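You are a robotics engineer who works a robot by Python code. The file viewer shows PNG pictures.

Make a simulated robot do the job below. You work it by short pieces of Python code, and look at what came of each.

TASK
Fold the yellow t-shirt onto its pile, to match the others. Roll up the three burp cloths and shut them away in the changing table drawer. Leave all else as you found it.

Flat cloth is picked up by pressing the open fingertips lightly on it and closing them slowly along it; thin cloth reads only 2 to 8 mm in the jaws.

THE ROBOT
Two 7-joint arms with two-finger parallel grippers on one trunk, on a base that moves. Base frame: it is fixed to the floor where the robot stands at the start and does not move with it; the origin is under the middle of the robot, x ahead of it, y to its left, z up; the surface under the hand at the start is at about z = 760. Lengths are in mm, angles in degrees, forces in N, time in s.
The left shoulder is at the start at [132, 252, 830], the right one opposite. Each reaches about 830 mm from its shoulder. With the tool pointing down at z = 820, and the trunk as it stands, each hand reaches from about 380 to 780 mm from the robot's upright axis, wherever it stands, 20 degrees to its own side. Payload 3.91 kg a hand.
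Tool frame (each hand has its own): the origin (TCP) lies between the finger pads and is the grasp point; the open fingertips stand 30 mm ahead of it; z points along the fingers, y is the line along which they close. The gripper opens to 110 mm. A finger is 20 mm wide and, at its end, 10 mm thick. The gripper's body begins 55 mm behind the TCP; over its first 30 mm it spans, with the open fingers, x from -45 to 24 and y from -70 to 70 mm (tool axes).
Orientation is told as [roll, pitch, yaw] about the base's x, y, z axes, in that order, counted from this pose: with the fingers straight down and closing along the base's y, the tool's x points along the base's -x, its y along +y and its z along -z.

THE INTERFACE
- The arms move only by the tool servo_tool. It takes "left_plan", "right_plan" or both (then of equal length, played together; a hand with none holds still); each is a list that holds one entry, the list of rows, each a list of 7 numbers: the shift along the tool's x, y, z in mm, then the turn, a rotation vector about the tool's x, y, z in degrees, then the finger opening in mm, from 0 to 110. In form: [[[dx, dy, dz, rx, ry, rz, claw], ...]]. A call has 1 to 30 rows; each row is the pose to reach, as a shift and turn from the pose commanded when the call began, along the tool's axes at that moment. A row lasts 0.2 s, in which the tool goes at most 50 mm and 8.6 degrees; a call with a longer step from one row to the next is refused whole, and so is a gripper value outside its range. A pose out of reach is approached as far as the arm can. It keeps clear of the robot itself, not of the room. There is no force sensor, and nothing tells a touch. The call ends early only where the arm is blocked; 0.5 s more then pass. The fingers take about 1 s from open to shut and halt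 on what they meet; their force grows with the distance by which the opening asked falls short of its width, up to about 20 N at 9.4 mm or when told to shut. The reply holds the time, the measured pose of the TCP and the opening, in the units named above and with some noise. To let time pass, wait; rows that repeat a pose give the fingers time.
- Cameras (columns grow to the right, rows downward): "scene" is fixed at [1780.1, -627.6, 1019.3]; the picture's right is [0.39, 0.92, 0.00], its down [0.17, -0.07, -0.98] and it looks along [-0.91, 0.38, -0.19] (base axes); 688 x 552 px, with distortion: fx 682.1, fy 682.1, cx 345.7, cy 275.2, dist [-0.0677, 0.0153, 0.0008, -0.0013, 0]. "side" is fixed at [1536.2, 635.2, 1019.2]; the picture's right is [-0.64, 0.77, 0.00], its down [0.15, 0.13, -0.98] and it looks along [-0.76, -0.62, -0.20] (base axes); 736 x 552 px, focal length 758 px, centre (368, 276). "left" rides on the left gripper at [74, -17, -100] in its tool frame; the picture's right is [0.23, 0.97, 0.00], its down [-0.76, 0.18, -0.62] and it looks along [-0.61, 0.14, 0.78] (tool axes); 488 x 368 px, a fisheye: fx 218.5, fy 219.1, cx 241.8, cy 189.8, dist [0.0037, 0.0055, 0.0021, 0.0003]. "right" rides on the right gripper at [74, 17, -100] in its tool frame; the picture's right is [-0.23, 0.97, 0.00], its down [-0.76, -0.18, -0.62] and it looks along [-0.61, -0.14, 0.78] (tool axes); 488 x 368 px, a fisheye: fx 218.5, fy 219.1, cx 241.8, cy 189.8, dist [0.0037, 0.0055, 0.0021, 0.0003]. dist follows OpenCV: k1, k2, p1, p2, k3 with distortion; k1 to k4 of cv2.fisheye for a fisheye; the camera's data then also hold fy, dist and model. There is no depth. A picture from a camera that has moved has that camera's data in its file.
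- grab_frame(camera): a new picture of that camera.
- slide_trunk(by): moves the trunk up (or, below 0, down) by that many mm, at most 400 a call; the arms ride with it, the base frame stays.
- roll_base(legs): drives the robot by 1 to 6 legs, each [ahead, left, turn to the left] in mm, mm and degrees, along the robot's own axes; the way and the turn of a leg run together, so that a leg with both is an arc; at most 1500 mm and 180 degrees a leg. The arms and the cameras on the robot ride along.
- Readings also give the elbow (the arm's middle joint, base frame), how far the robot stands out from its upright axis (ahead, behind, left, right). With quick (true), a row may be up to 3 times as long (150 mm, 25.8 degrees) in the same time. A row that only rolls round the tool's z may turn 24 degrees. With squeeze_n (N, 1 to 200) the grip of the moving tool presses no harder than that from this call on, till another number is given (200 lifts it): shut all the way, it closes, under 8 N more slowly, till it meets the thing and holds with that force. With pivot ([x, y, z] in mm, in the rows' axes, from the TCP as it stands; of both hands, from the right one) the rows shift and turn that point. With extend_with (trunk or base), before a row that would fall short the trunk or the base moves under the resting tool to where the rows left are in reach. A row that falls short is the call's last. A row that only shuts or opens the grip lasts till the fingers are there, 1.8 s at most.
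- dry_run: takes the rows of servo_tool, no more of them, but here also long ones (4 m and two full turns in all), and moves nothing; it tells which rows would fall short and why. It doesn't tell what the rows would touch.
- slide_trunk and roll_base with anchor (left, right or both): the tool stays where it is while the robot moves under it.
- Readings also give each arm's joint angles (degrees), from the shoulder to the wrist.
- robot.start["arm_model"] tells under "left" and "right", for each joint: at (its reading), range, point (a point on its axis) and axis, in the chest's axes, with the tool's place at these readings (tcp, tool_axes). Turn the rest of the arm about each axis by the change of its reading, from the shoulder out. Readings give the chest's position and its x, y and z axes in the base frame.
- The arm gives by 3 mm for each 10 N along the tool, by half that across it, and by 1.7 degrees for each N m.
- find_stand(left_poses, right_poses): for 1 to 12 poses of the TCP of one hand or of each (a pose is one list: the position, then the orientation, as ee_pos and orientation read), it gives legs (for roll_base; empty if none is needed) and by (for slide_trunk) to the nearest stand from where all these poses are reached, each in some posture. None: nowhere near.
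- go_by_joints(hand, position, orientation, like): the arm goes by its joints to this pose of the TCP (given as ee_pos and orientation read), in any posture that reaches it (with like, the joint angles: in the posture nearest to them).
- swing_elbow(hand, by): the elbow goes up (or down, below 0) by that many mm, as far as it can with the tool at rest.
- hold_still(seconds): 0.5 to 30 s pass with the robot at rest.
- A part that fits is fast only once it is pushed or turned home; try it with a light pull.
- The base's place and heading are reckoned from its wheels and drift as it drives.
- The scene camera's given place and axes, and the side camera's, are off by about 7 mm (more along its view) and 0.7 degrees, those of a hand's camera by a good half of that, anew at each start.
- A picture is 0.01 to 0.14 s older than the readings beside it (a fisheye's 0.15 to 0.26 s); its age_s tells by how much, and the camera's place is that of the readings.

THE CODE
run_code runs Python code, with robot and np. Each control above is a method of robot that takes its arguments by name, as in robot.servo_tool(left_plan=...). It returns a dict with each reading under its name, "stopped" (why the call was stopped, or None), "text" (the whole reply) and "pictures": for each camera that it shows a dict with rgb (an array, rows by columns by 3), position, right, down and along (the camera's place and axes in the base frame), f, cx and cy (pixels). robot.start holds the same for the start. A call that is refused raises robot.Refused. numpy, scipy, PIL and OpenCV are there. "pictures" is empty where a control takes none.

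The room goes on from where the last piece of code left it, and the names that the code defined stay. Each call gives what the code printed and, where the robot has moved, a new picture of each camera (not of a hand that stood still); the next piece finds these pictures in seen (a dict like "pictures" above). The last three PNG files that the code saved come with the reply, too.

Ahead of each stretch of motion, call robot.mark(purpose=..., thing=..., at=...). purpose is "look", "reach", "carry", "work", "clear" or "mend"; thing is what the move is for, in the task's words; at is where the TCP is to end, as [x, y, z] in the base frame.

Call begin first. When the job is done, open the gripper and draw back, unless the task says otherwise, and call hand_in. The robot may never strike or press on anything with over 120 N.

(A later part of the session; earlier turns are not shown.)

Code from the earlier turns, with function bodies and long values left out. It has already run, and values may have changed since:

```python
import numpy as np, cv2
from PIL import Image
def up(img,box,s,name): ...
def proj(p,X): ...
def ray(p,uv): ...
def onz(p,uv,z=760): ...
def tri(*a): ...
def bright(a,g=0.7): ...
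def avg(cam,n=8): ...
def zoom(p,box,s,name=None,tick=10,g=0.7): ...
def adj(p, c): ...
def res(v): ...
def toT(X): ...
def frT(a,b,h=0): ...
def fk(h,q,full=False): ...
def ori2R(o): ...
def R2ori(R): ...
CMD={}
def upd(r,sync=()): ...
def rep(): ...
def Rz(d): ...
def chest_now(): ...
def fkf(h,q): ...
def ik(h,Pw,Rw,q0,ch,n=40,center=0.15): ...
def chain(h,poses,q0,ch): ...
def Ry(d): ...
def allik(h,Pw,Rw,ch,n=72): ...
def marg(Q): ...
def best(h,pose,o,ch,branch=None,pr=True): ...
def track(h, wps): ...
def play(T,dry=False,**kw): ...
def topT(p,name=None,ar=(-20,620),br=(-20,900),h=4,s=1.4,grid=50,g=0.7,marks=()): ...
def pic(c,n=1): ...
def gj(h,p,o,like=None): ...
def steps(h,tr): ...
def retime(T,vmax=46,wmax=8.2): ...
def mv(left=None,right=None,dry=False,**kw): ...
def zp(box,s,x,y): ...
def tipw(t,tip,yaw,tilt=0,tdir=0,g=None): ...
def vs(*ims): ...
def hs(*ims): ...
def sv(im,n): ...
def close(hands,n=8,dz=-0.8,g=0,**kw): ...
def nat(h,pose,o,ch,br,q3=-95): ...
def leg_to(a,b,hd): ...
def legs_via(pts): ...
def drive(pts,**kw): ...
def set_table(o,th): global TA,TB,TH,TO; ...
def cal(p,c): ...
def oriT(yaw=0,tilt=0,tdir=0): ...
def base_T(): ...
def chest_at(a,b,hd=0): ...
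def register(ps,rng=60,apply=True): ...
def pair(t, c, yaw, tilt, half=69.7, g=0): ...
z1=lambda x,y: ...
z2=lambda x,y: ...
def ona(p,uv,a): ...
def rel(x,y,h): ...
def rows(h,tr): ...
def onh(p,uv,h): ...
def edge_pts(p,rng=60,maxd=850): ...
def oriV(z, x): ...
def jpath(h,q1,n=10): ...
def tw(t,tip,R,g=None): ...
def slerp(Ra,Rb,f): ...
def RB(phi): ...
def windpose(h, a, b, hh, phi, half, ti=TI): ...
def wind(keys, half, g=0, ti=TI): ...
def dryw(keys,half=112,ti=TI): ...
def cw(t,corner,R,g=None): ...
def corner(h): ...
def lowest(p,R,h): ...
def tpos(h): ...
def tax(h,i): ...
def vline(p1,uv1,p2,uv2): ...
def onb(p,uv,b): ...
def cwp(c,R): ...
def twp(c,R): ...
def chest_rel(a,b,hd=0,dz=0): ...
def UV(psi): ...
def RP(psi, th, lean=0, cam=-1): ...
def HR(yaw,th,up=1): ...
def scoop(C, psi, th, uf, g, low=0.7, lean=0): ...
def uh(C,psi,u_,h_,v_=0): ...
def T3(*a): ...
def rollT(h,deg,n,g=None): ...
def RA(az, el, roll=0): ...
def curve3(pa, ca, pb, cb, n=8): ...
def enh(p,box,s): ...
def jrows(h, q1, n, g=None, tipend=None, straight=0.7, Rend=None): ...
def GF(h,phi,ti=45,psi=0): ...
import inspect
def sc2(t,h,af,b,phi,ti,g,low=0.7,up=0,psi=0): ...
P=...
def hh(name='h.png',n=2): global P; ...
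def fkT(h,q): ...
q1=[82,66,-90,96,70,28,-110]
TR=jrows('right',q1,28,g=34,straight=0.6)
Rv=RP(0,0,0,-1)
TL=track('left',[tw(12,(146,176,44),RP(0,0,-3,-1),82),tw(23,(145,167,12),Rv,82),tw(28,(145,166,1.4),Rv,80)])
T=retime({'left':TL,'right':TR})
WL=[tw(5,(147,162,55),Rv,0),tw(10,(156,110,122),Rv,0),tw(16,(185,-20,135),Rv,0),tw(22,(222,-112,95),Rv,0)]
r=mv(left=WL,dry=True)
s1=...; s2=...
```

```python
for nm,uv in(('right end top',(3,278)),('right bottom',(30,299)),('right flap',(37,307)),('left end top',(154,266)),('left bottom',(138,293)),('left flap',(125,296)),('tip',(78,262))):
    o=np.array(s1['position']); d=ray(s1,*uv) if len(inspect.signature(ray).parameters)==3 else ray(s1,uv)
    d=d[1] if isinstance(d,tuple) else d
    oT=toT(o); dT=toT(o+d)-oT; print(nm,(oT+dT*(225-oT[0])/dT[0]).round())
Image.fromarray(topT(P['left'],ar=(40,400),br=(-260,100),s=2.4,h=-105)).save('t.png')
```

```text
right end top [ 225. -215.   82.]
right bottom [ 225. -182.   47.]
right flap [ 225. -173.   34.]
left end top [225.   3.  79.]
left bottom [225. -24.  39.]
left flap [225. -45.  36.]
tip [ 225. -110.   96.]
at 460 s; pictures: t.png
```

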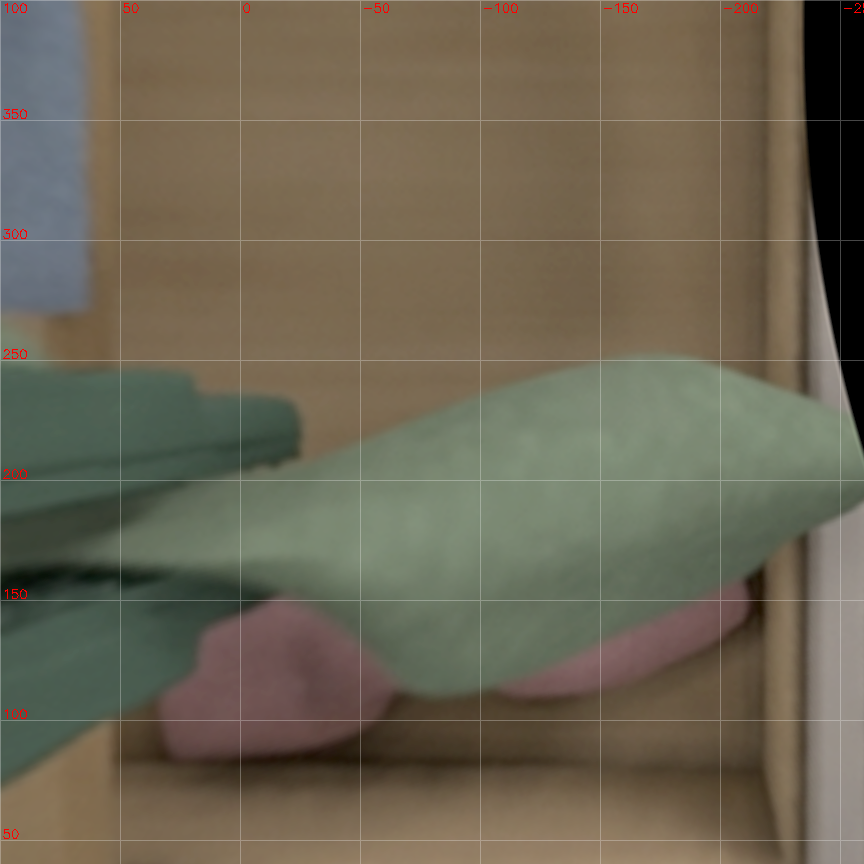

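```python
WL=[tw(5,(225,-118,30),Rv,0),tw(8,(227,-117,-8),RP(0,0,1,-1),0),tw(11,(230,-108,-32),RP(0,0,5,-1),0),tw(15,(226,-93,-57),RP(0,0,10,-1),0),tw(19,(212,-75,-85),RP(0,3,12,-1),0),tw(24,(199,-66,-109),RP(0,6,8,-1),0)]
r=mv(left=WL,dry=True)
for w in WL:
    p=frT(*w[1]); R=w[2]; print(np.array([toT(p+R@np.array(q)) for q in((-45,0,-55),(-45,0,-140),(90,-17,-84))]).round().tolist())
if 'every' in r['text']:
    robot.mark(purpose='carry',thing='green burp cloth',at=frT(*WL[-1][1]).tolist())
    mv(left=WL); rep()
    hh()
    s1=pic('scene',3)
    zoom(s1,(0,240,260,440),6,'z.png')
```

```text
left rows 24 max step 15.1 mm 1.5 deg
every row is in reach
[[225.0, -73.0, 115.0], [225.0, -73.0, 200.0], [242.0, -208.0, 144.0]]
[[227.0, -73.0, 78.0], [227.0, -75.0, 163.0], [244.0, -209.0, 104.0]]
[[230.0, -71.0, 57.0], [230.0, -78.0, 141.0], [247.0, -208.0, 74.0]]
[[226.0, -63.0, 35.0], [226.0, -78.0, 118.0], [243.0, -201.0, 40.0]]
[[217.0, -49.0, 7.0], [221.0, -66.0, 90.0], [234.0, -187.0, 7.0]]
[[208.0, -33.0, -19.0], [217.0, -45.0, 65.0], [226.0, -171.0, -11.0]]
left T [202.1 -70.  -78.8] cmd [202.1 -70.2 -79.5] ori [6.0, -7.9, 90.3] open 9.4 q [92, -8, -101, 41, 78, -77, 144] elb [ 34. 115. 234.]
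right T [ 257.5 -370.7  119.6] cmd [ 259.4 -371.4  119.5] ori [-88.4, 20.8, 127.0] open 33.6 q [37, 49, -22, 96, -38, 16, -24] elb [-195. -561.  156.]
t 465.4 stopped None base [159.2, -659.4, 1.0] chest [205.6, -657.7, 1144.8] trunk [-401.0, 114.0] out [616.0, 291.0, 314.0, 572.0]
at 465 s; pictures: scene, left, side, h.png, z.png
```

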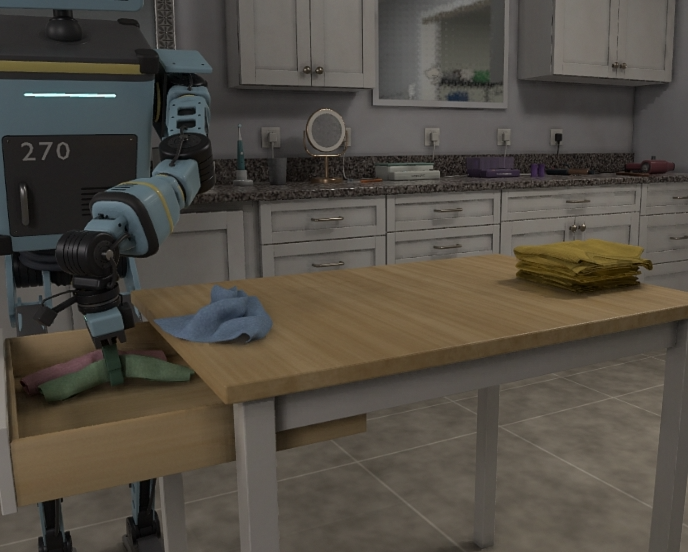

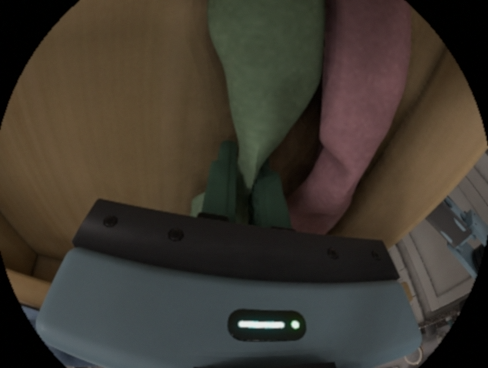

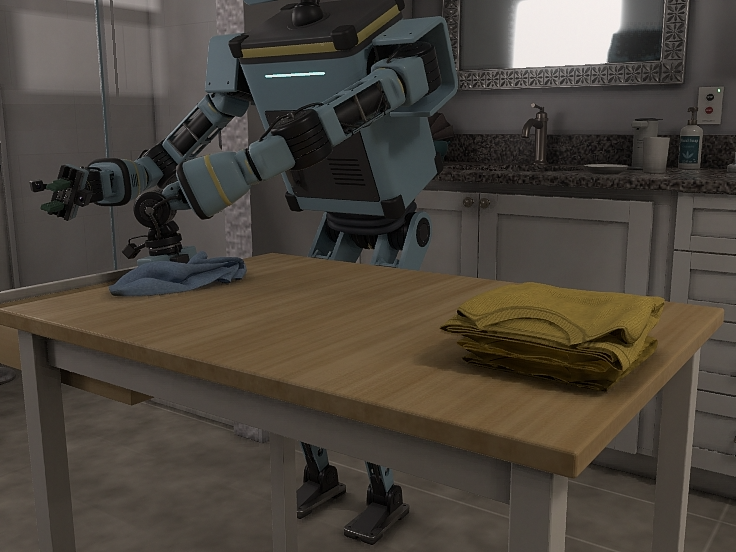

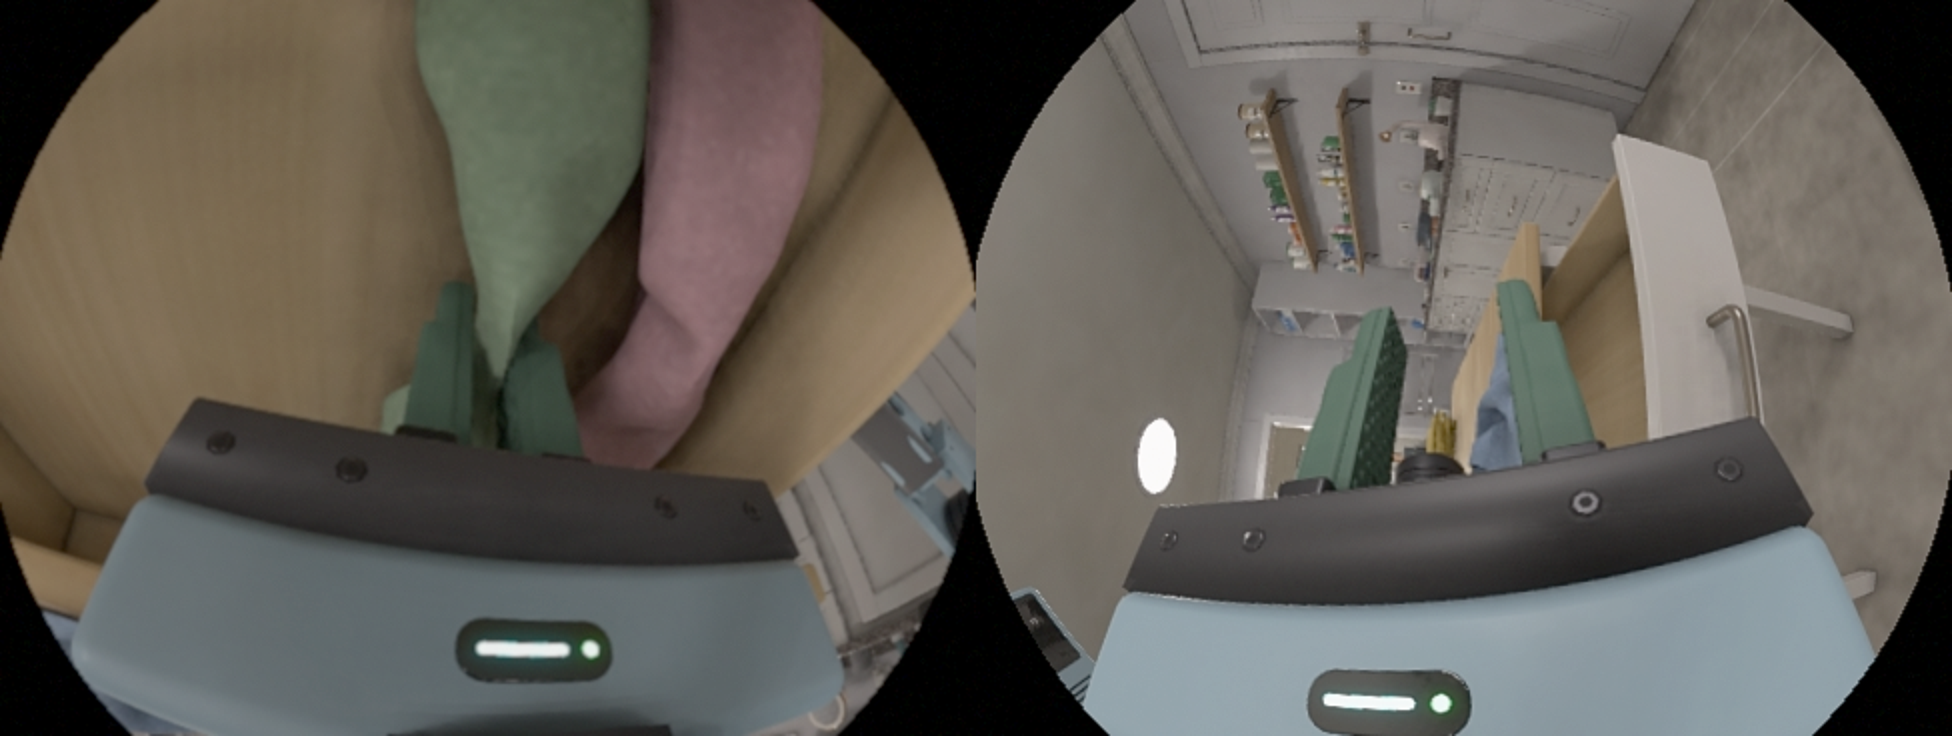

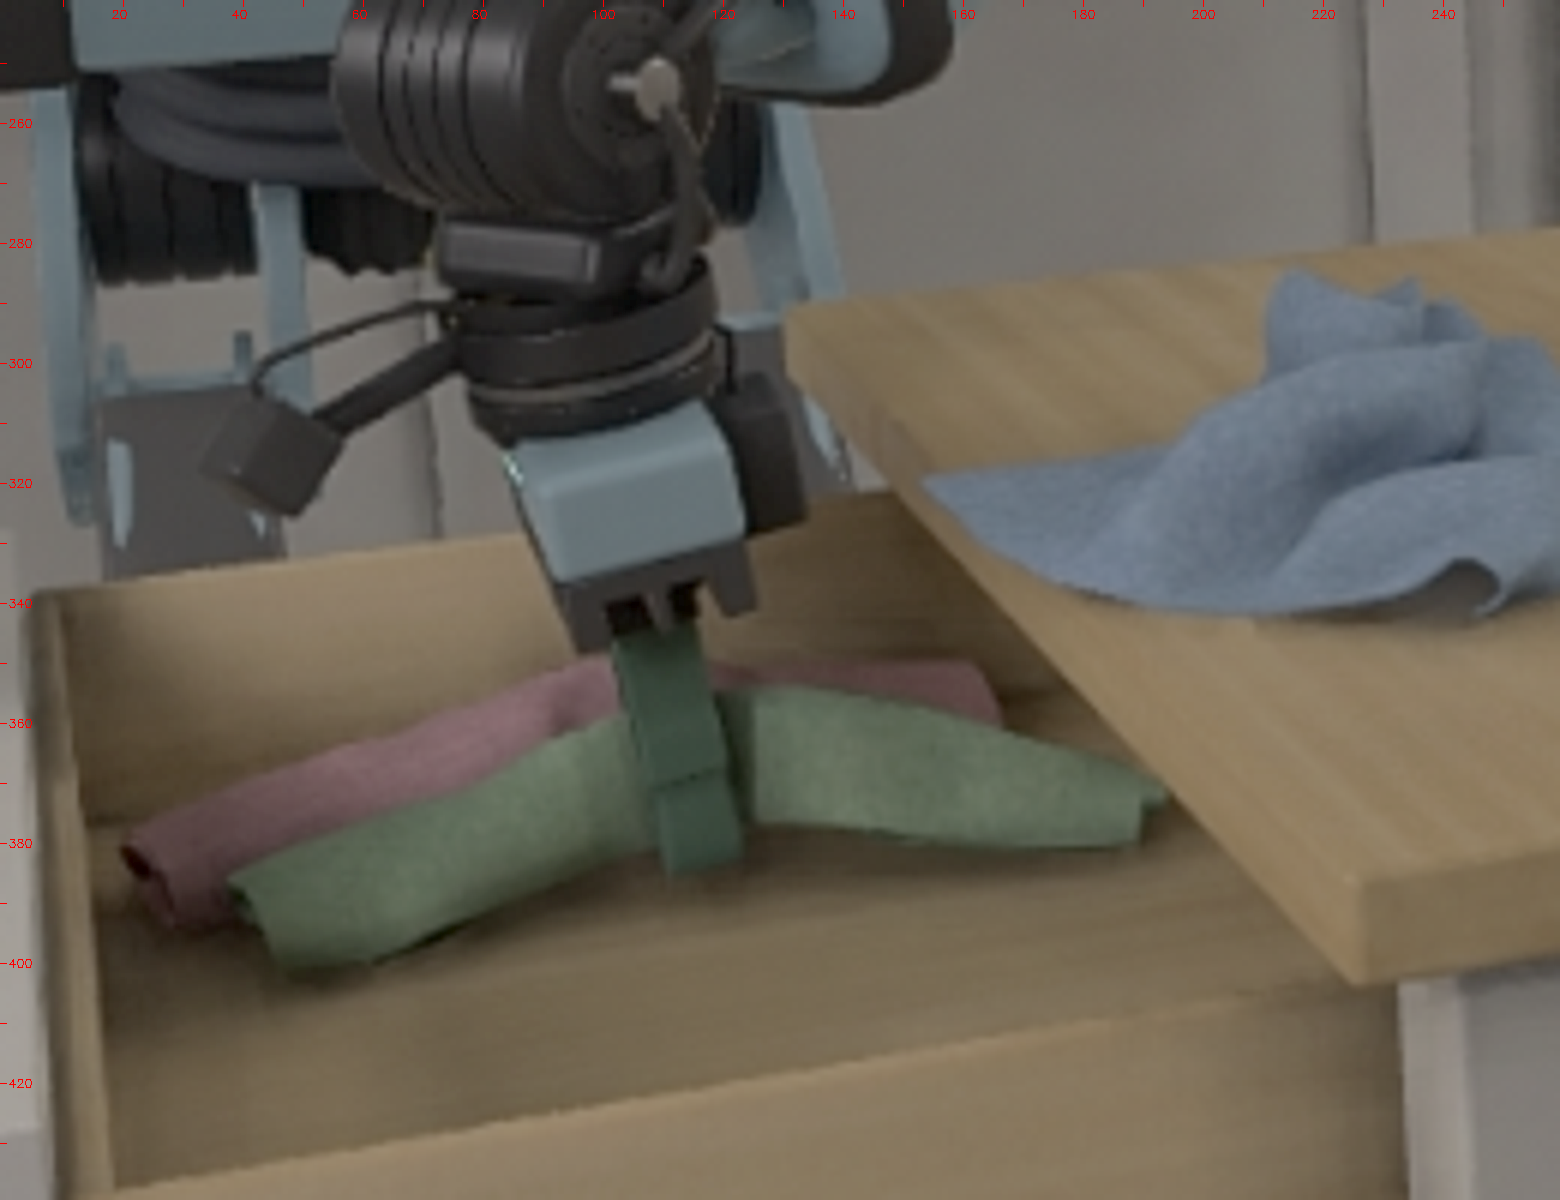

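```python
WL=[tw(2,(199,-66,-110),RP(0,5,8,-1),34),tw(4,(200,-66,-107),RP(0,4,8,-1),56),tw(8,(201,-72,-60),RP(0,2,6,-1),58),tw(14,(200,-66,50),RP(0,0,0,-1),50)]
robot.mark(purpose='clear',thing='green burp cloth',at=frT(*WL[-1][1]).tolist())
mv(left=WL,squeeze_n=200); rep()
hh()
s1=pic('scene',3)
Image.fromarray(np.hstack([zoom(s1,(0,270,260,440),4),cv2.resize(topT(P['left'],ar=(40,400),br=(-260,100),s=2.4,h=-100),(680,680))])).save('z.png')
```

```text
left T [200.3 -64.3  80.6] cmd [200. -66.  80.] ori [0.0, -0.1, 90.9] open 49.9 q [106, 9, -93, 78, 80, -83, 160] elb [ 66. 211. 314.]
right T [ 257.4 -370.5  119.5] cmd [ 259.4 -371.4  119.5] ori [-88.4, 20.8, 127.0] open 33.6 q [37, 49, -22, 96, -38, 16, -25] elb [-195. -561.  156.]
t 468.6 stopped None base [159.1, -659.4, 1.0] chest [205.4, -657.5, 1145.2] trunk [-401.0, 114.0] out [616.0, 291.0, 339.0, 572.0]
at 469 s; pictures: scene, left, side, h.png, z.png
```

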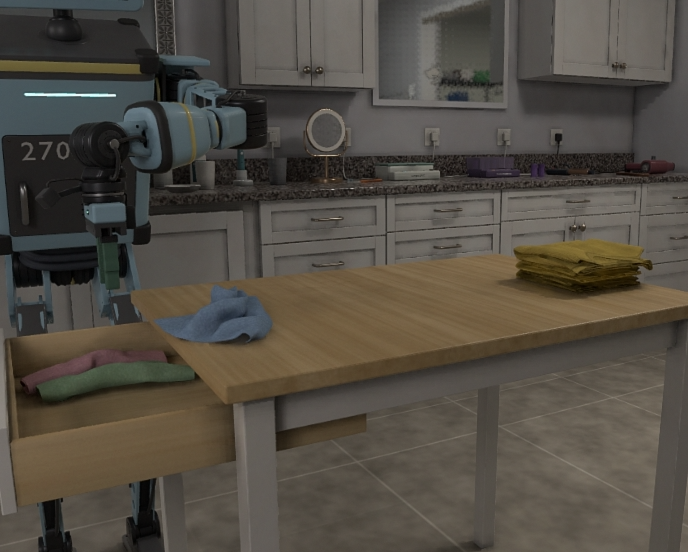

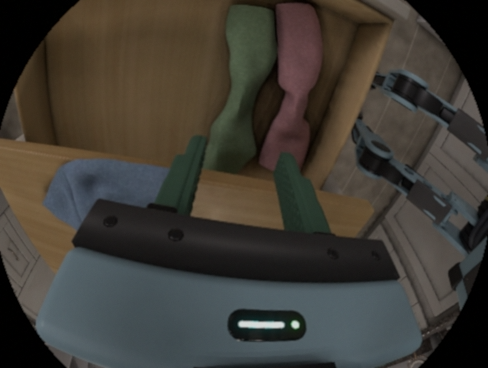

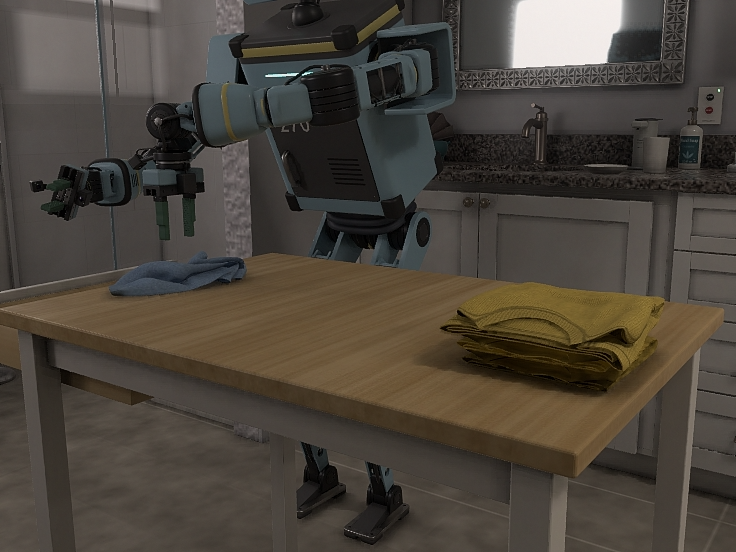

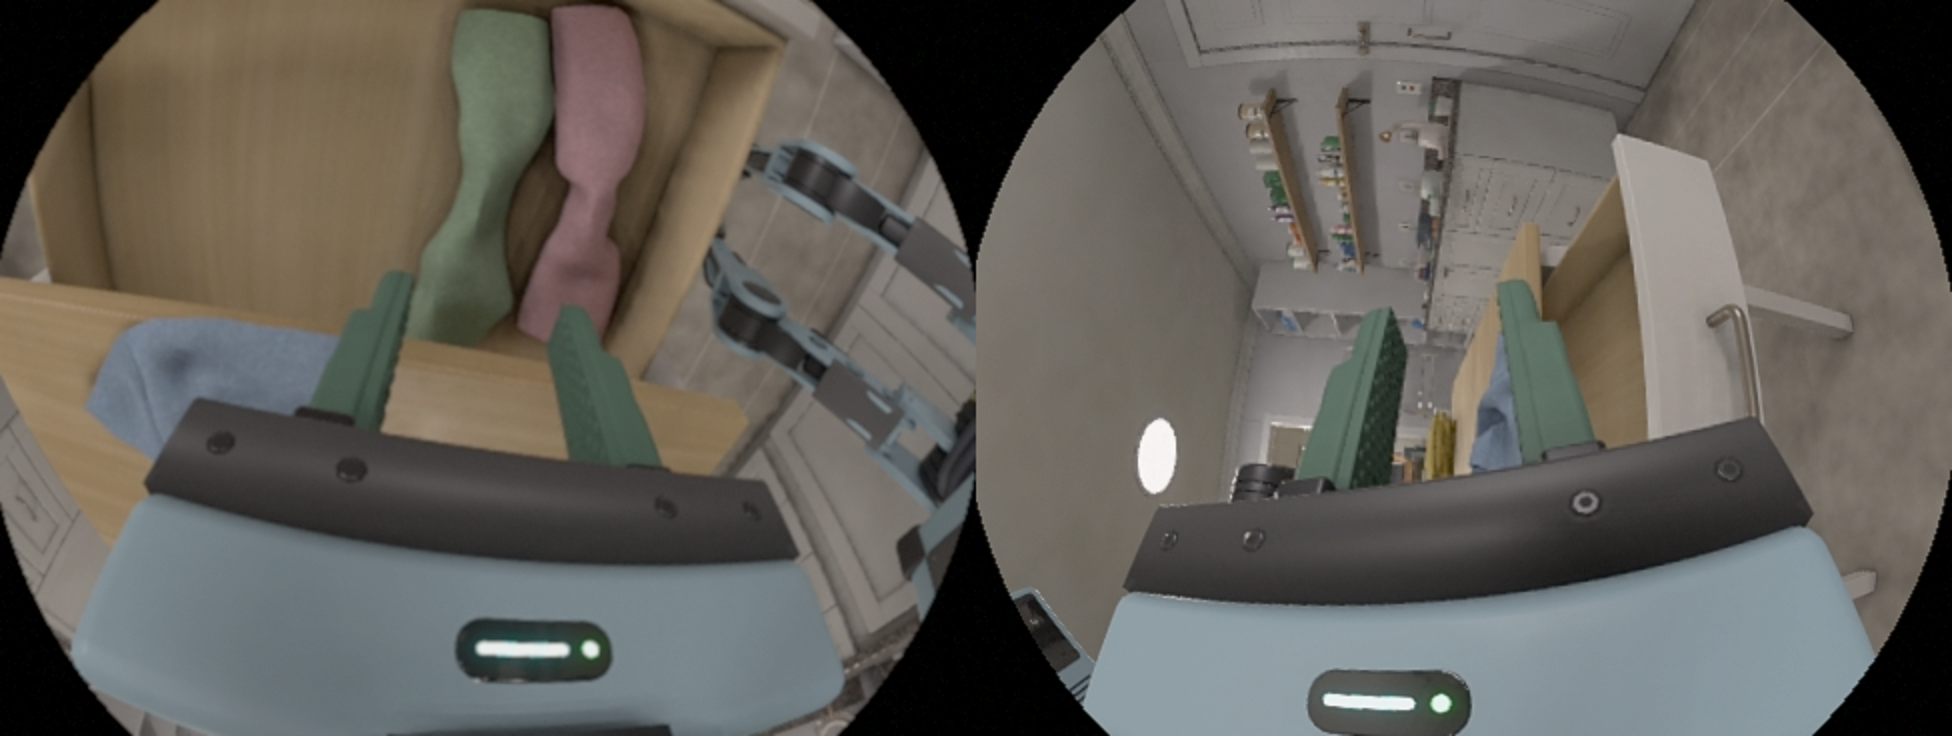

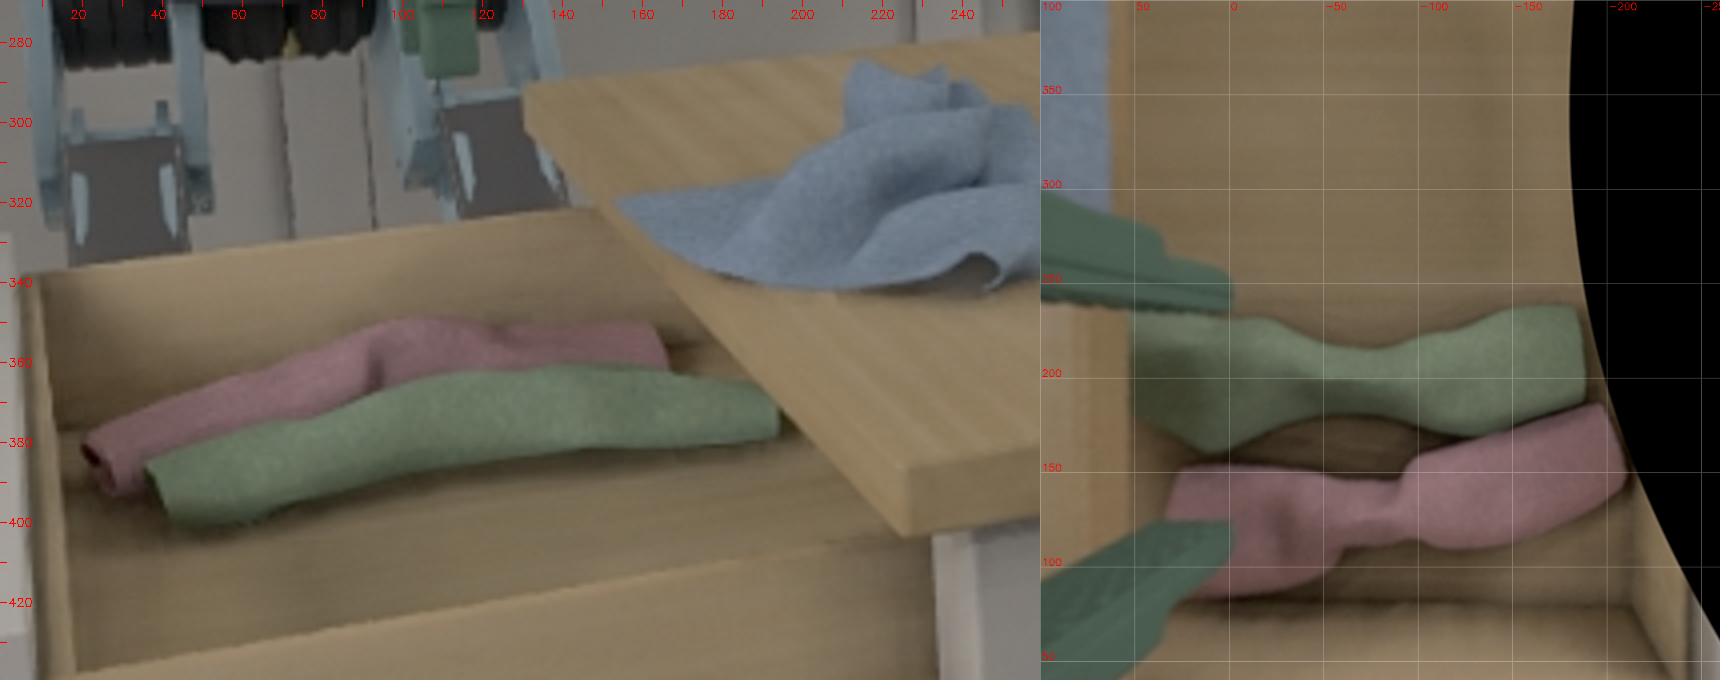

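```python
ch=chest_now()
for nm,h,p,R in(('Lwait','left',(190,240,230),RA(-70,20)),('Lwait2','left',(170,260,220),RA(-55,20)),('Lbite','left',(200,40,215),RA(-75,28)),('Lbite2','left',(190,40,215),RA(-50,28)),('Lbite3','left',(170,20,215),RA(-25,28)),
                 ('Lw0','left',)+windpose('left',205,10,325,0,110),('Rw0','right',)+windpose('right',205,10,325,0,110),
                 ('Rhang','right',(200,-60,480),GF('right',0,25)),('Rhang2','right',(200,-60,470),GF('right',-30,30)),('Rbite','right',(252,-20,8),HR(45,28))):
    print(nm,[nat(h,p,R,ch,'+',q3) for q3 in(-30,-60,-90,-120)])
s2=pic('side',4); s1=pic('scene',4)
Image.fromarray(np.vstack([zoom(s1,(140,275,290,355),10),zoom(s2,(100,235,250,305),10)])).save('z.png')
```

```text
Lwait [([46, 58, -29, 91, -3, 59, -109], 53), ([65, 67, -59, 91, 17, 61, -125], 47), ([86, 70, -88, 91, 29, 64, -134], 38), ([112, 67, -121, 91, 42, 70, -143], 25)]
Lwait2 [([35, 69, -30, 102, 21, 47, -135], 36), ([55, 75, -58, 102, 35, 52, -146], 25), ([79, 77, -86, 102, 44, 56, -152], 19), ([110, 75, -123, 102, 53, 62, -159], 13)]
Lbite [([49, 28, -31, 93, -24, 48, -105], 51), ([66, 42, -61, 93, 14, 46, -134], 38), ([86, 46, -91, 93, 41, 54, -153], 19), ([107, 41, -121, 93, 61, 67, -165], 7)]
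Lbite2 [([37, 28, -29, 108, -10, 21, -135], 35), ([58, 44, -60, 108, 55, 32, 172], 0), ([80, 49, -89, 108, 75, 47, 161], 11), ([104, 44, -120, 108, 89, 65, 158], 14)]
Lbite3 [([27, 14, -30, 117, 59, 12, 131], 27), ([50, 35, -61, 117, 92, 43, 114], 27), ([74, 41, -89, 117, 102, 64, 117], 27), ([100, 35, -121, 117, 112, 86, 123], 26)]
Lw0 [([86, 43, -30, 94, -68, 88, -44], 26), ([104, 55, -61, 94, -50, 73, -54], 42), ([124, 58, -89, 94, -36, 64, -63], 46), ([146, 55, -120, 94, -18, 58, -77], 24)]
Rw0 [([86, 22, -30, 97, -86, 87, -31], 28), ([103, 37, -60, 97, -66, 64, -36], 47), ([125, 42, -91, 97, -43, 49, -49], 44), ([145, 38, -119, 97, -14, 41, -70], 25)]
Rhang [([118, -3, -29, 68, -105, 123, -23], -7), ([131, 10, -59, 68, -77, 103, -23], 11), ([148, 14, -90, 68, -51, 86, -31], 22), ([164, 10, -121, 68, -23, 75, -46], 5)]
Rhang2 [([108, 2, -30, 96, -122, 112, -31], 2), ([126, 20, -59, 96, -97, 86, -21], 28), ([148, 26, -89, 96, -78, 63, -22], 21), ([171, 20, -119, 96, -51, 42, -35], 0)]
Rbite [([42, -2, -30, 84, -152, 29, 46], 12), ([58, 15, -60, 84, -179, 22, 104], -14), ([77, 20, -89, 84, 156, 26, 155], 8), ([98, 15, -120, 84, 147, 37, -167], 4)]
at 469 s; pictures: z.png
```

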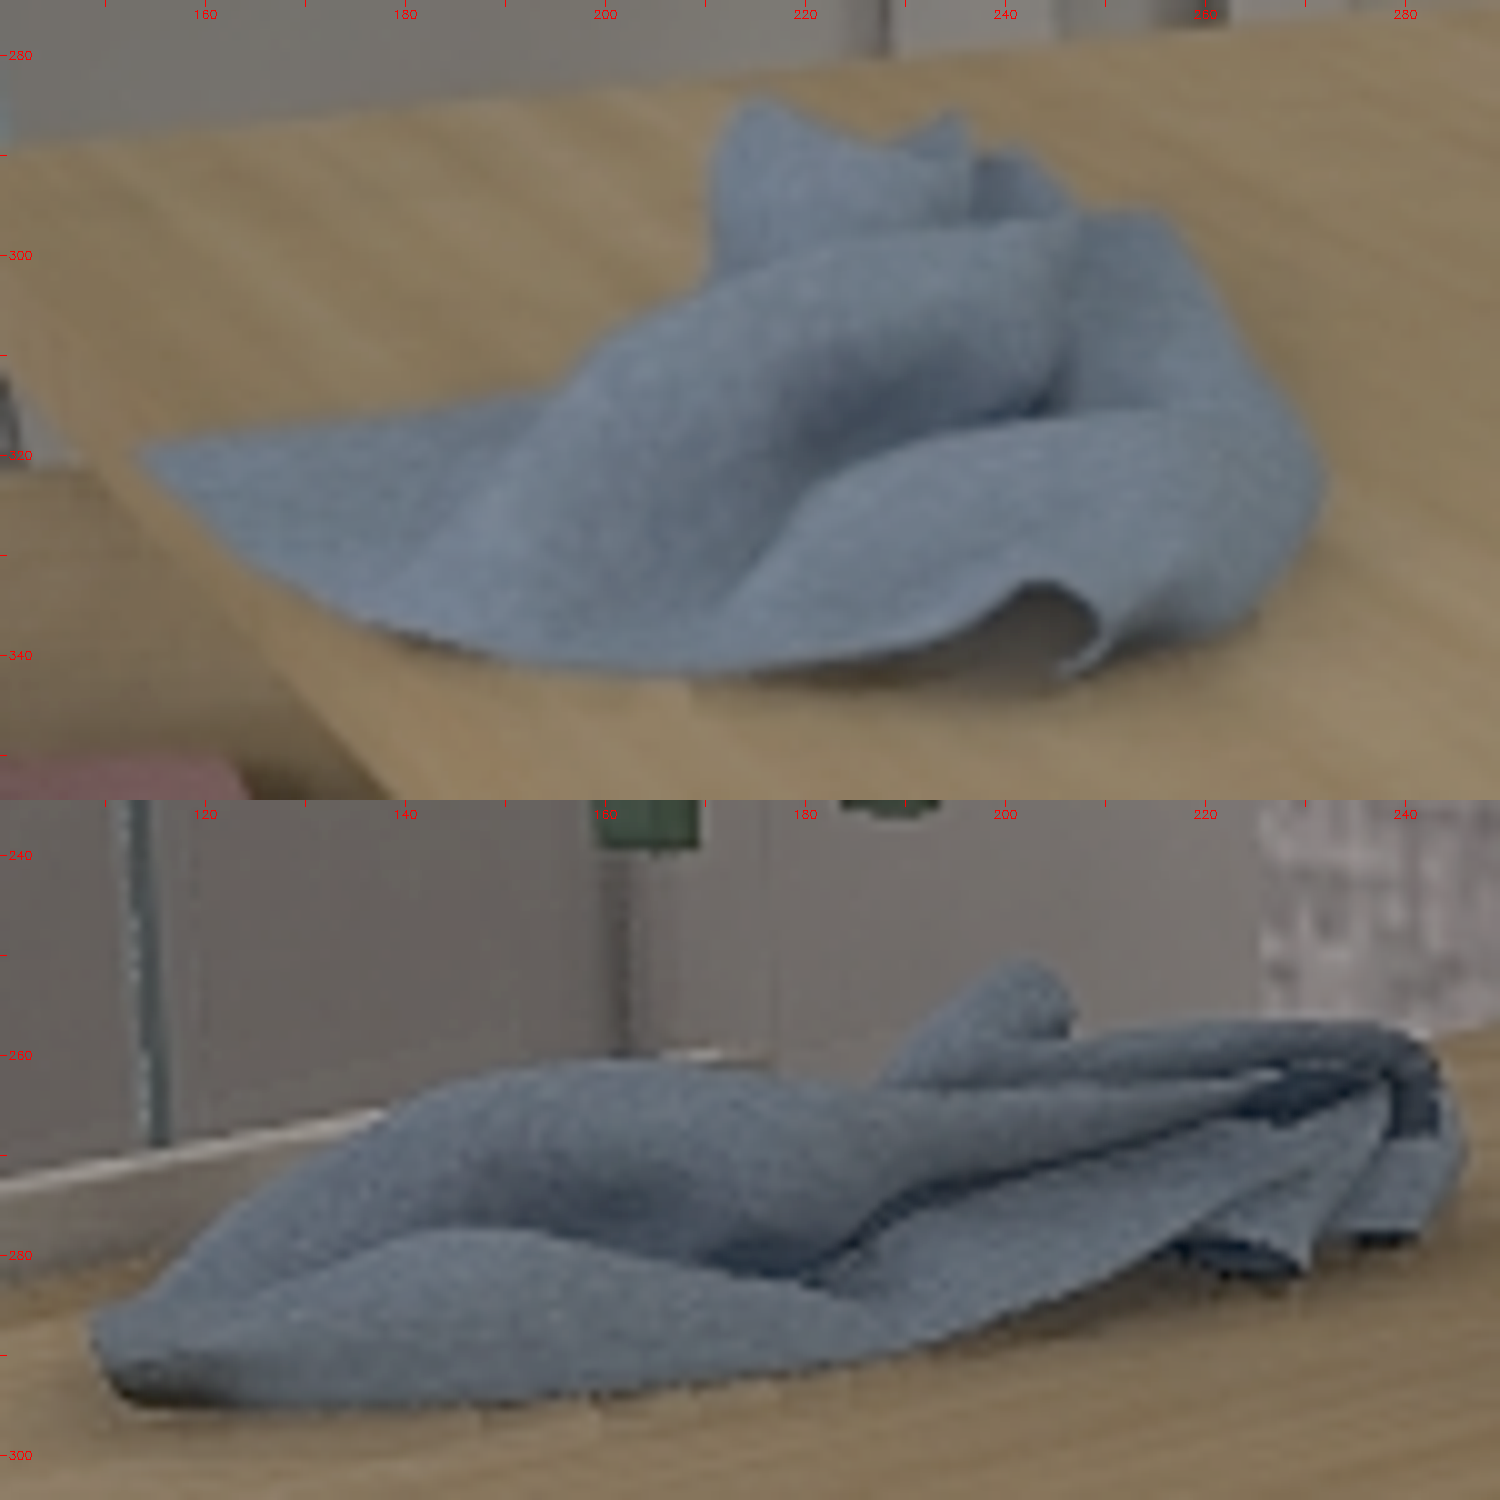

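```python
def bt(t,c,R,g,gcmd=None):
    yu=R[:,1]*np.sign(R[2,1]); return (t,tuple(toT(frT(*c)+10*R[:,0]-30*R[:,2]-g/2*yu)),R,g if gcmd is None else gcmd)
def lowc(w):
    p=frT(*w[1]); R=w[2]; yu=R[:,1]*np.sign(R[2,1]); g=w[3]
    return toT(p+30*R[:,2]-10*R[:,0]-g/2*yu).round(1),toT(p+30*R[:,2]-10*R[:,0]-(g/2+10)*yu).round(1)
def chain(h,poses,show=True):
    T=[(frT(*p),R,0) for p,R in poses]; r=robot.dry_run(**{h+'_plan':[rows(h,T)]})
    if show: print(r['text'][:420])
    return r
wk=[(205,10,325,0),(190,-8,305,60),(175,-20,288,100),(164,-30,272,138),(130,-48,255,200),(114,-50,246,268),(164,10,222,338),(195,80,200,388),(160,131,104,388)]
for yaw,th in((45,15),(45,28),(45,40),(52,30),(38,30)):
    RB1=HR(yaw,th); w=bt(0,(267,13,0.3),RB1,40); pre=tuple(np.array(w[1])+[-30,-45,45])
    print(yaw,th,lowc(w),lowest(frT(*w[1]),RB1,'right'))
    for nm,hg in(('hang',[((240,-30,150),slerp(RB1,GF('right',-30,30),0.3)),((215,-50,320),slerp(RB1,GF('right',-30,30),0.7)),((200,-60,470),GF('right',-30,30))]),):
        chain('right',[(pre,RB1),(w[1],RB1)]+hg+[windpose('right',*k,110) for k in wk])
```

```text
45 15 (array([267. ,   2.6, -38.3]), array([267. ,   0.1, -48. ])) (array([197., -57., -68.]), (-24, 64, -55))
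right hand would fall short: row 3, 4, 5, 6, 7, 8, 9, 10, 11, 12, 13, 14 (row 3: the arm would meet the other arm; short by 32.0 mm and 8.0 degrees; the last pose is in reach with the trunk moved by 50.0 mm; with extend_with the robot looks for a place from which the rows are in reach)
45 28 (array([267. ,  -5.8, -35. ]), array([267. , -10.5, -43.8])) (array([197., -71., -50.]), (-24, 64, -55))
right hand would fall short: row 3, 4, 5, 6, 7, 8, 9, 10, 11, 12, 13, 14 (row 3: the arm would meet the other arm; short by 38.0 mm and 10.0 degrees; the last pose is in reach with the trunk moved by 50.0 mm; with extend_with the robot looks for a place from which the rows are in reach)
45 40 (array([267. , -12.7, -30.3]), array([267. , -19.1, -38. ])) (array([197., -79., -32.]), (-24, 64, -55))
right hand would fall short: row 2, 3, 4, 5, 6, 7, 8, 9, 10, 11, 12, 13, 14 (row 2: the arm would meet the other arm; short by 6.0 mm and 0.0 degrees; the last pose is in reach with the trunk moved by 50.0 mm; with extend_with the robot looks for a place from which the rows are in reach)
52 30 (array([267. ,  -7. , -34.3]), array([267., -12., -43.])) (array([191., -65., -52.]), (-24, 64, -55))
right hand would fall short: row 3, 4, 5, 6, 7, 8, 9, 10, 11, 12, 13, 14 (row 3: the arm would meet the other arm; short by 93.0 mm and 23.0 degrees; the last pose is in reach with the trunk moved by 50.0 mm; with extend_with the robot looks for a place from which the rows are in reach)
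38 30 (array([267. ,  -7. , -34.3]), array([267., -12., -43.])) (array([204., -80., -43.]), (-24, 64, -55))
right hand would fall short: row 3, 4, 5, 6, 7, 8, 9, 10, 11, 12, 13, 14 (row 3: the arm would meet the other arm; short by 49.0 mm and 11.0 degrees; the last pose is in reach with the trunk moved by 50.0 mm; with extend_with the robot looks for a place from which the rows are in reach)
at 469 s; pictures: scene, side
```

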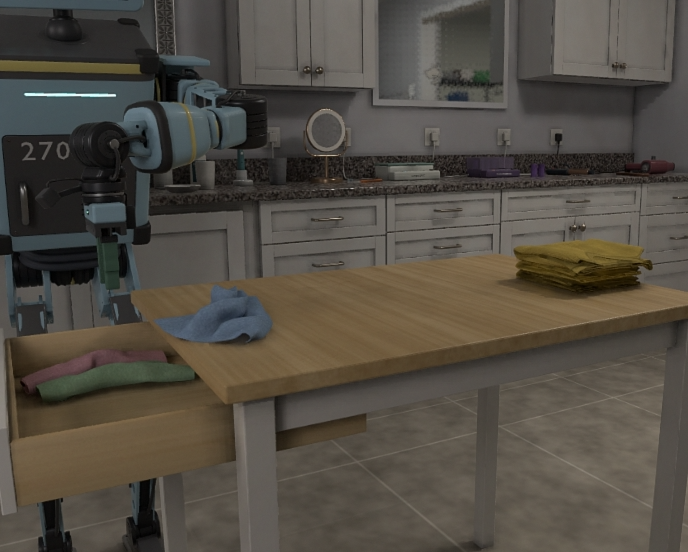

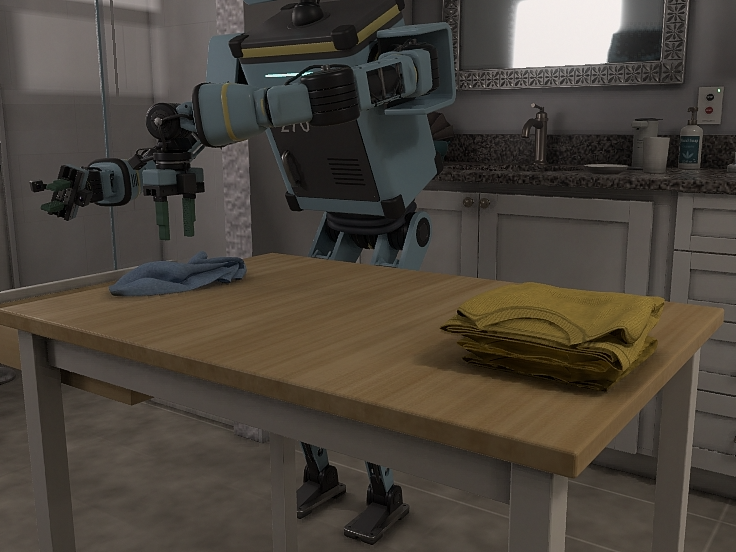

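```python
q1=[65,67,-59,91,17,61,-125]
TL0=jrows('left',q1,36,g=30,tipend=(200,215,240),straight=0.5,Rend=RA(-70,20))
# lift early
f=np.arange(1,37)/36
TL=[(p+np.array([0,0,55*np.sin(np.pi*min(1,x*1.0))**0.8*(1-x)**0.6]),R,g) for (p,R,g),x in zip(TL0,f)]
print([ (toT(p).round().tolist(),int(lowest(p,R,'left')[0][2])) for p,R,g in TL[::3]])
RB1=HR(45,28); w=bt(0,(267,13,0.3),RB1,40); pre=tuple(np.array(w[1])+[-30,-45,42])
TR=track('right',[(12,None,None,None),(26,(235,-210,95),slerp(CMD['right'][1],RB1,0.6),38),(36,pre,RB1,40)])
T=retime({'left':TL,'right':TR}); r=play(T,dry=True)
```

```text
[([203.0, -63.0, 88.0], 57), ([215.0, -51.0, 104.0], 71), ([227.0, -36.0, 117.0], 84), ([241.0, -15.0, 131.0], 99), ([254.0, 14.0, 145.0], 114), ([263.0, 49.0, 162.0], 128), ([265.0, 89.0, 179.0], 108), ([259.0, 127.0, 195.0], 114), ([247.0, 161.0, 208.0], 129), ([232.0, 189.0, 216.0], 126), ([216.0, 212.0, 222.0], 136), ([201.0, 230.0, 226.0], 152)]
left rows 44 max step 9.6 mm 8.1 deg
right rows 44 max step 18.3 mm 0.8 deg
every row is in reach
at 469 s; pictures: scene, side
```

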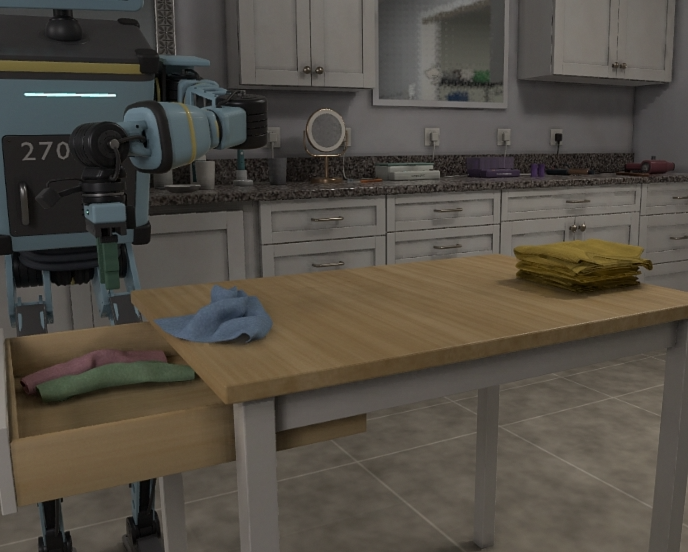

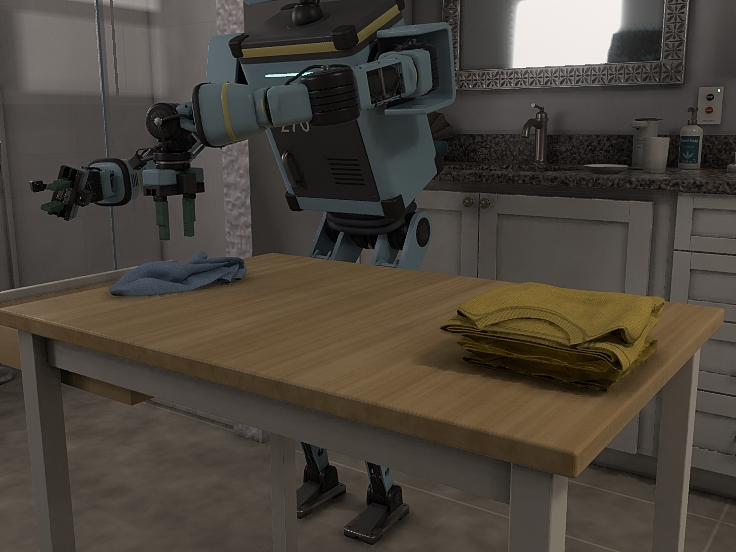

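```python
Ls=[TL[i] for i in range(3,36,4)]
for yaw,th in((45,20),(45,28),(45,40),(52,30),(38,30)):
    RB1=HR(yaw,th); w=bt(0,(267,13,0.3),RB1,40); pre=tuple(np.array(w[1])+[-30,-45,42]); Rh=GF('right',-30,30)
    ps=[(pre,RB1),(w[1],RB1),((240,-30,150),slerp(RB1,Rh,0.3)),((215,-50,320),slerp(RB1,Rh,0.7)),((200,-60,470),Rh)]+[windpose('right',*k,110) for k in wk[:-2]]
    TRr=[tuple(CMD['right'])]*len(Ls)+[(frT(*p),R,0) for p,R in ps]; TLl=Ls+[Ls[-1]]*len(ps)
    r=robot.dry_run(left_plan=[rows('left',TLl)],right_plan=[rows('right',TRr)]); print(yaw,th,len(Ls),r['text'][:300])
```

```text
45 20 9 every row is in reach
45 28 9 every row is in reach
45 40 9 right hand would fall short: row 14, 15, 16, 17, 18, 19 (row 14: joint 7 at its end (1 is at the shoulder); short by 91.0 mm and 21.0 degrees; the last pose is in reach with the trunk moved by -50.0 mm; with extend_with the robot looks for a place from which the rows are in reach)
52 30 9 every row is in reach
38 30 9 every row is in reach
at 469 s; pictures: scene, side
```

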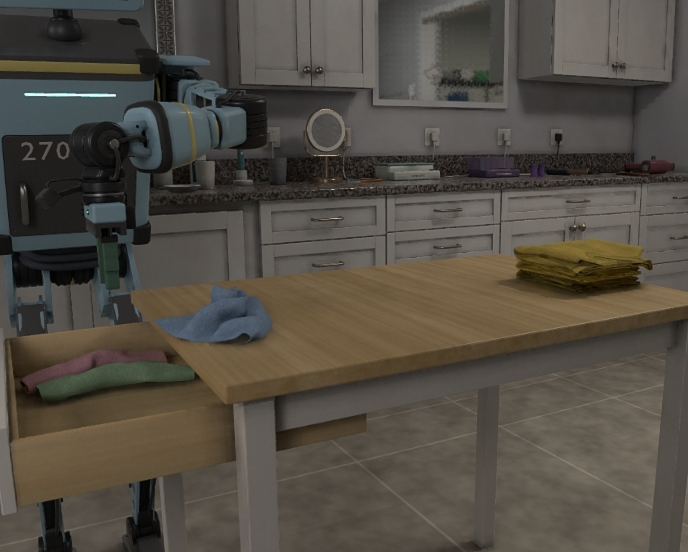

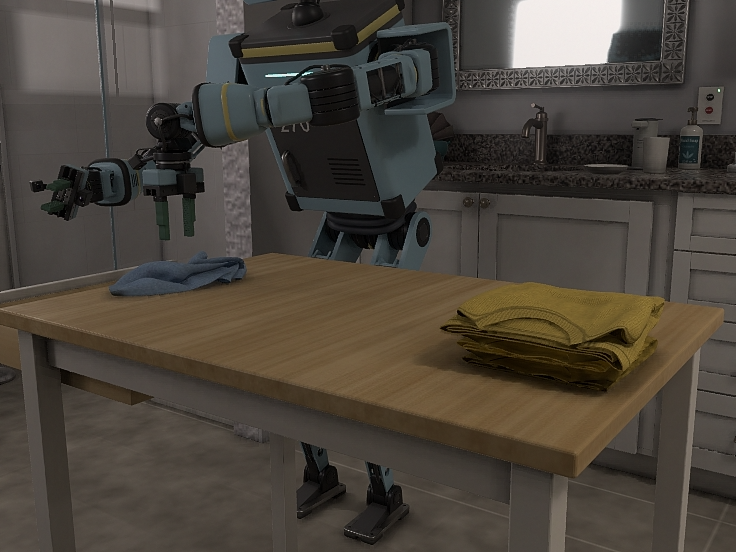

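```python
RB1=HR(45,26); w=bt(0,(267,13,0.3),RB1,40); pre=tuple(np.array(w[1])+[-26,-38,36])
TR=track('right',[(12,None,None,None),(26,(238,-205,92),slerp(CMD['right'][1],RB1,0.6),38),(36,pre,RB1,40)])
T=retime({'left':TL,'right':TR})
robot.mark(purpose='reach',thing='blue burp cloth',at=frT(*pre).tolist())
play(T); rep(); hh(n=3)
Image.fromarray(np.hstack([topT(P['right'],ar=(200,400),br=(-80,120),s=4.5,h=1,grid=20),topT(P['left'],ar=(200,500),br=(-80,220),s=3,h=1,grid=50)])).save('t.png')
```

```text
left T [190.9 241.6 229.2] cmd [190.4 241.5 229.7] ori [-179.8, 70.1, -68.8] open 30.1 q [40, 26, 12, 90, -50, 76, -76] elb [-165.  340.   95.]
right T [225.9 -56.8  32.1] cmd [226.9 -59.2  30.7] ori [-70.9, 18.2, 139.0] open 40.6 q [75, 28, -87, 96, -24, -28, -27] elb [ -29. -450.  174.]
t 478.5 stopped None base [159.2, -659.4, 1.0] chest [204.7, -658.8, 1146.5] trunk [-401.0, 114.0] out [577.0, 291.0, 531.0, 449.0]
at 478 s; pictures: scene, right, left, side, h.png, t.png
```

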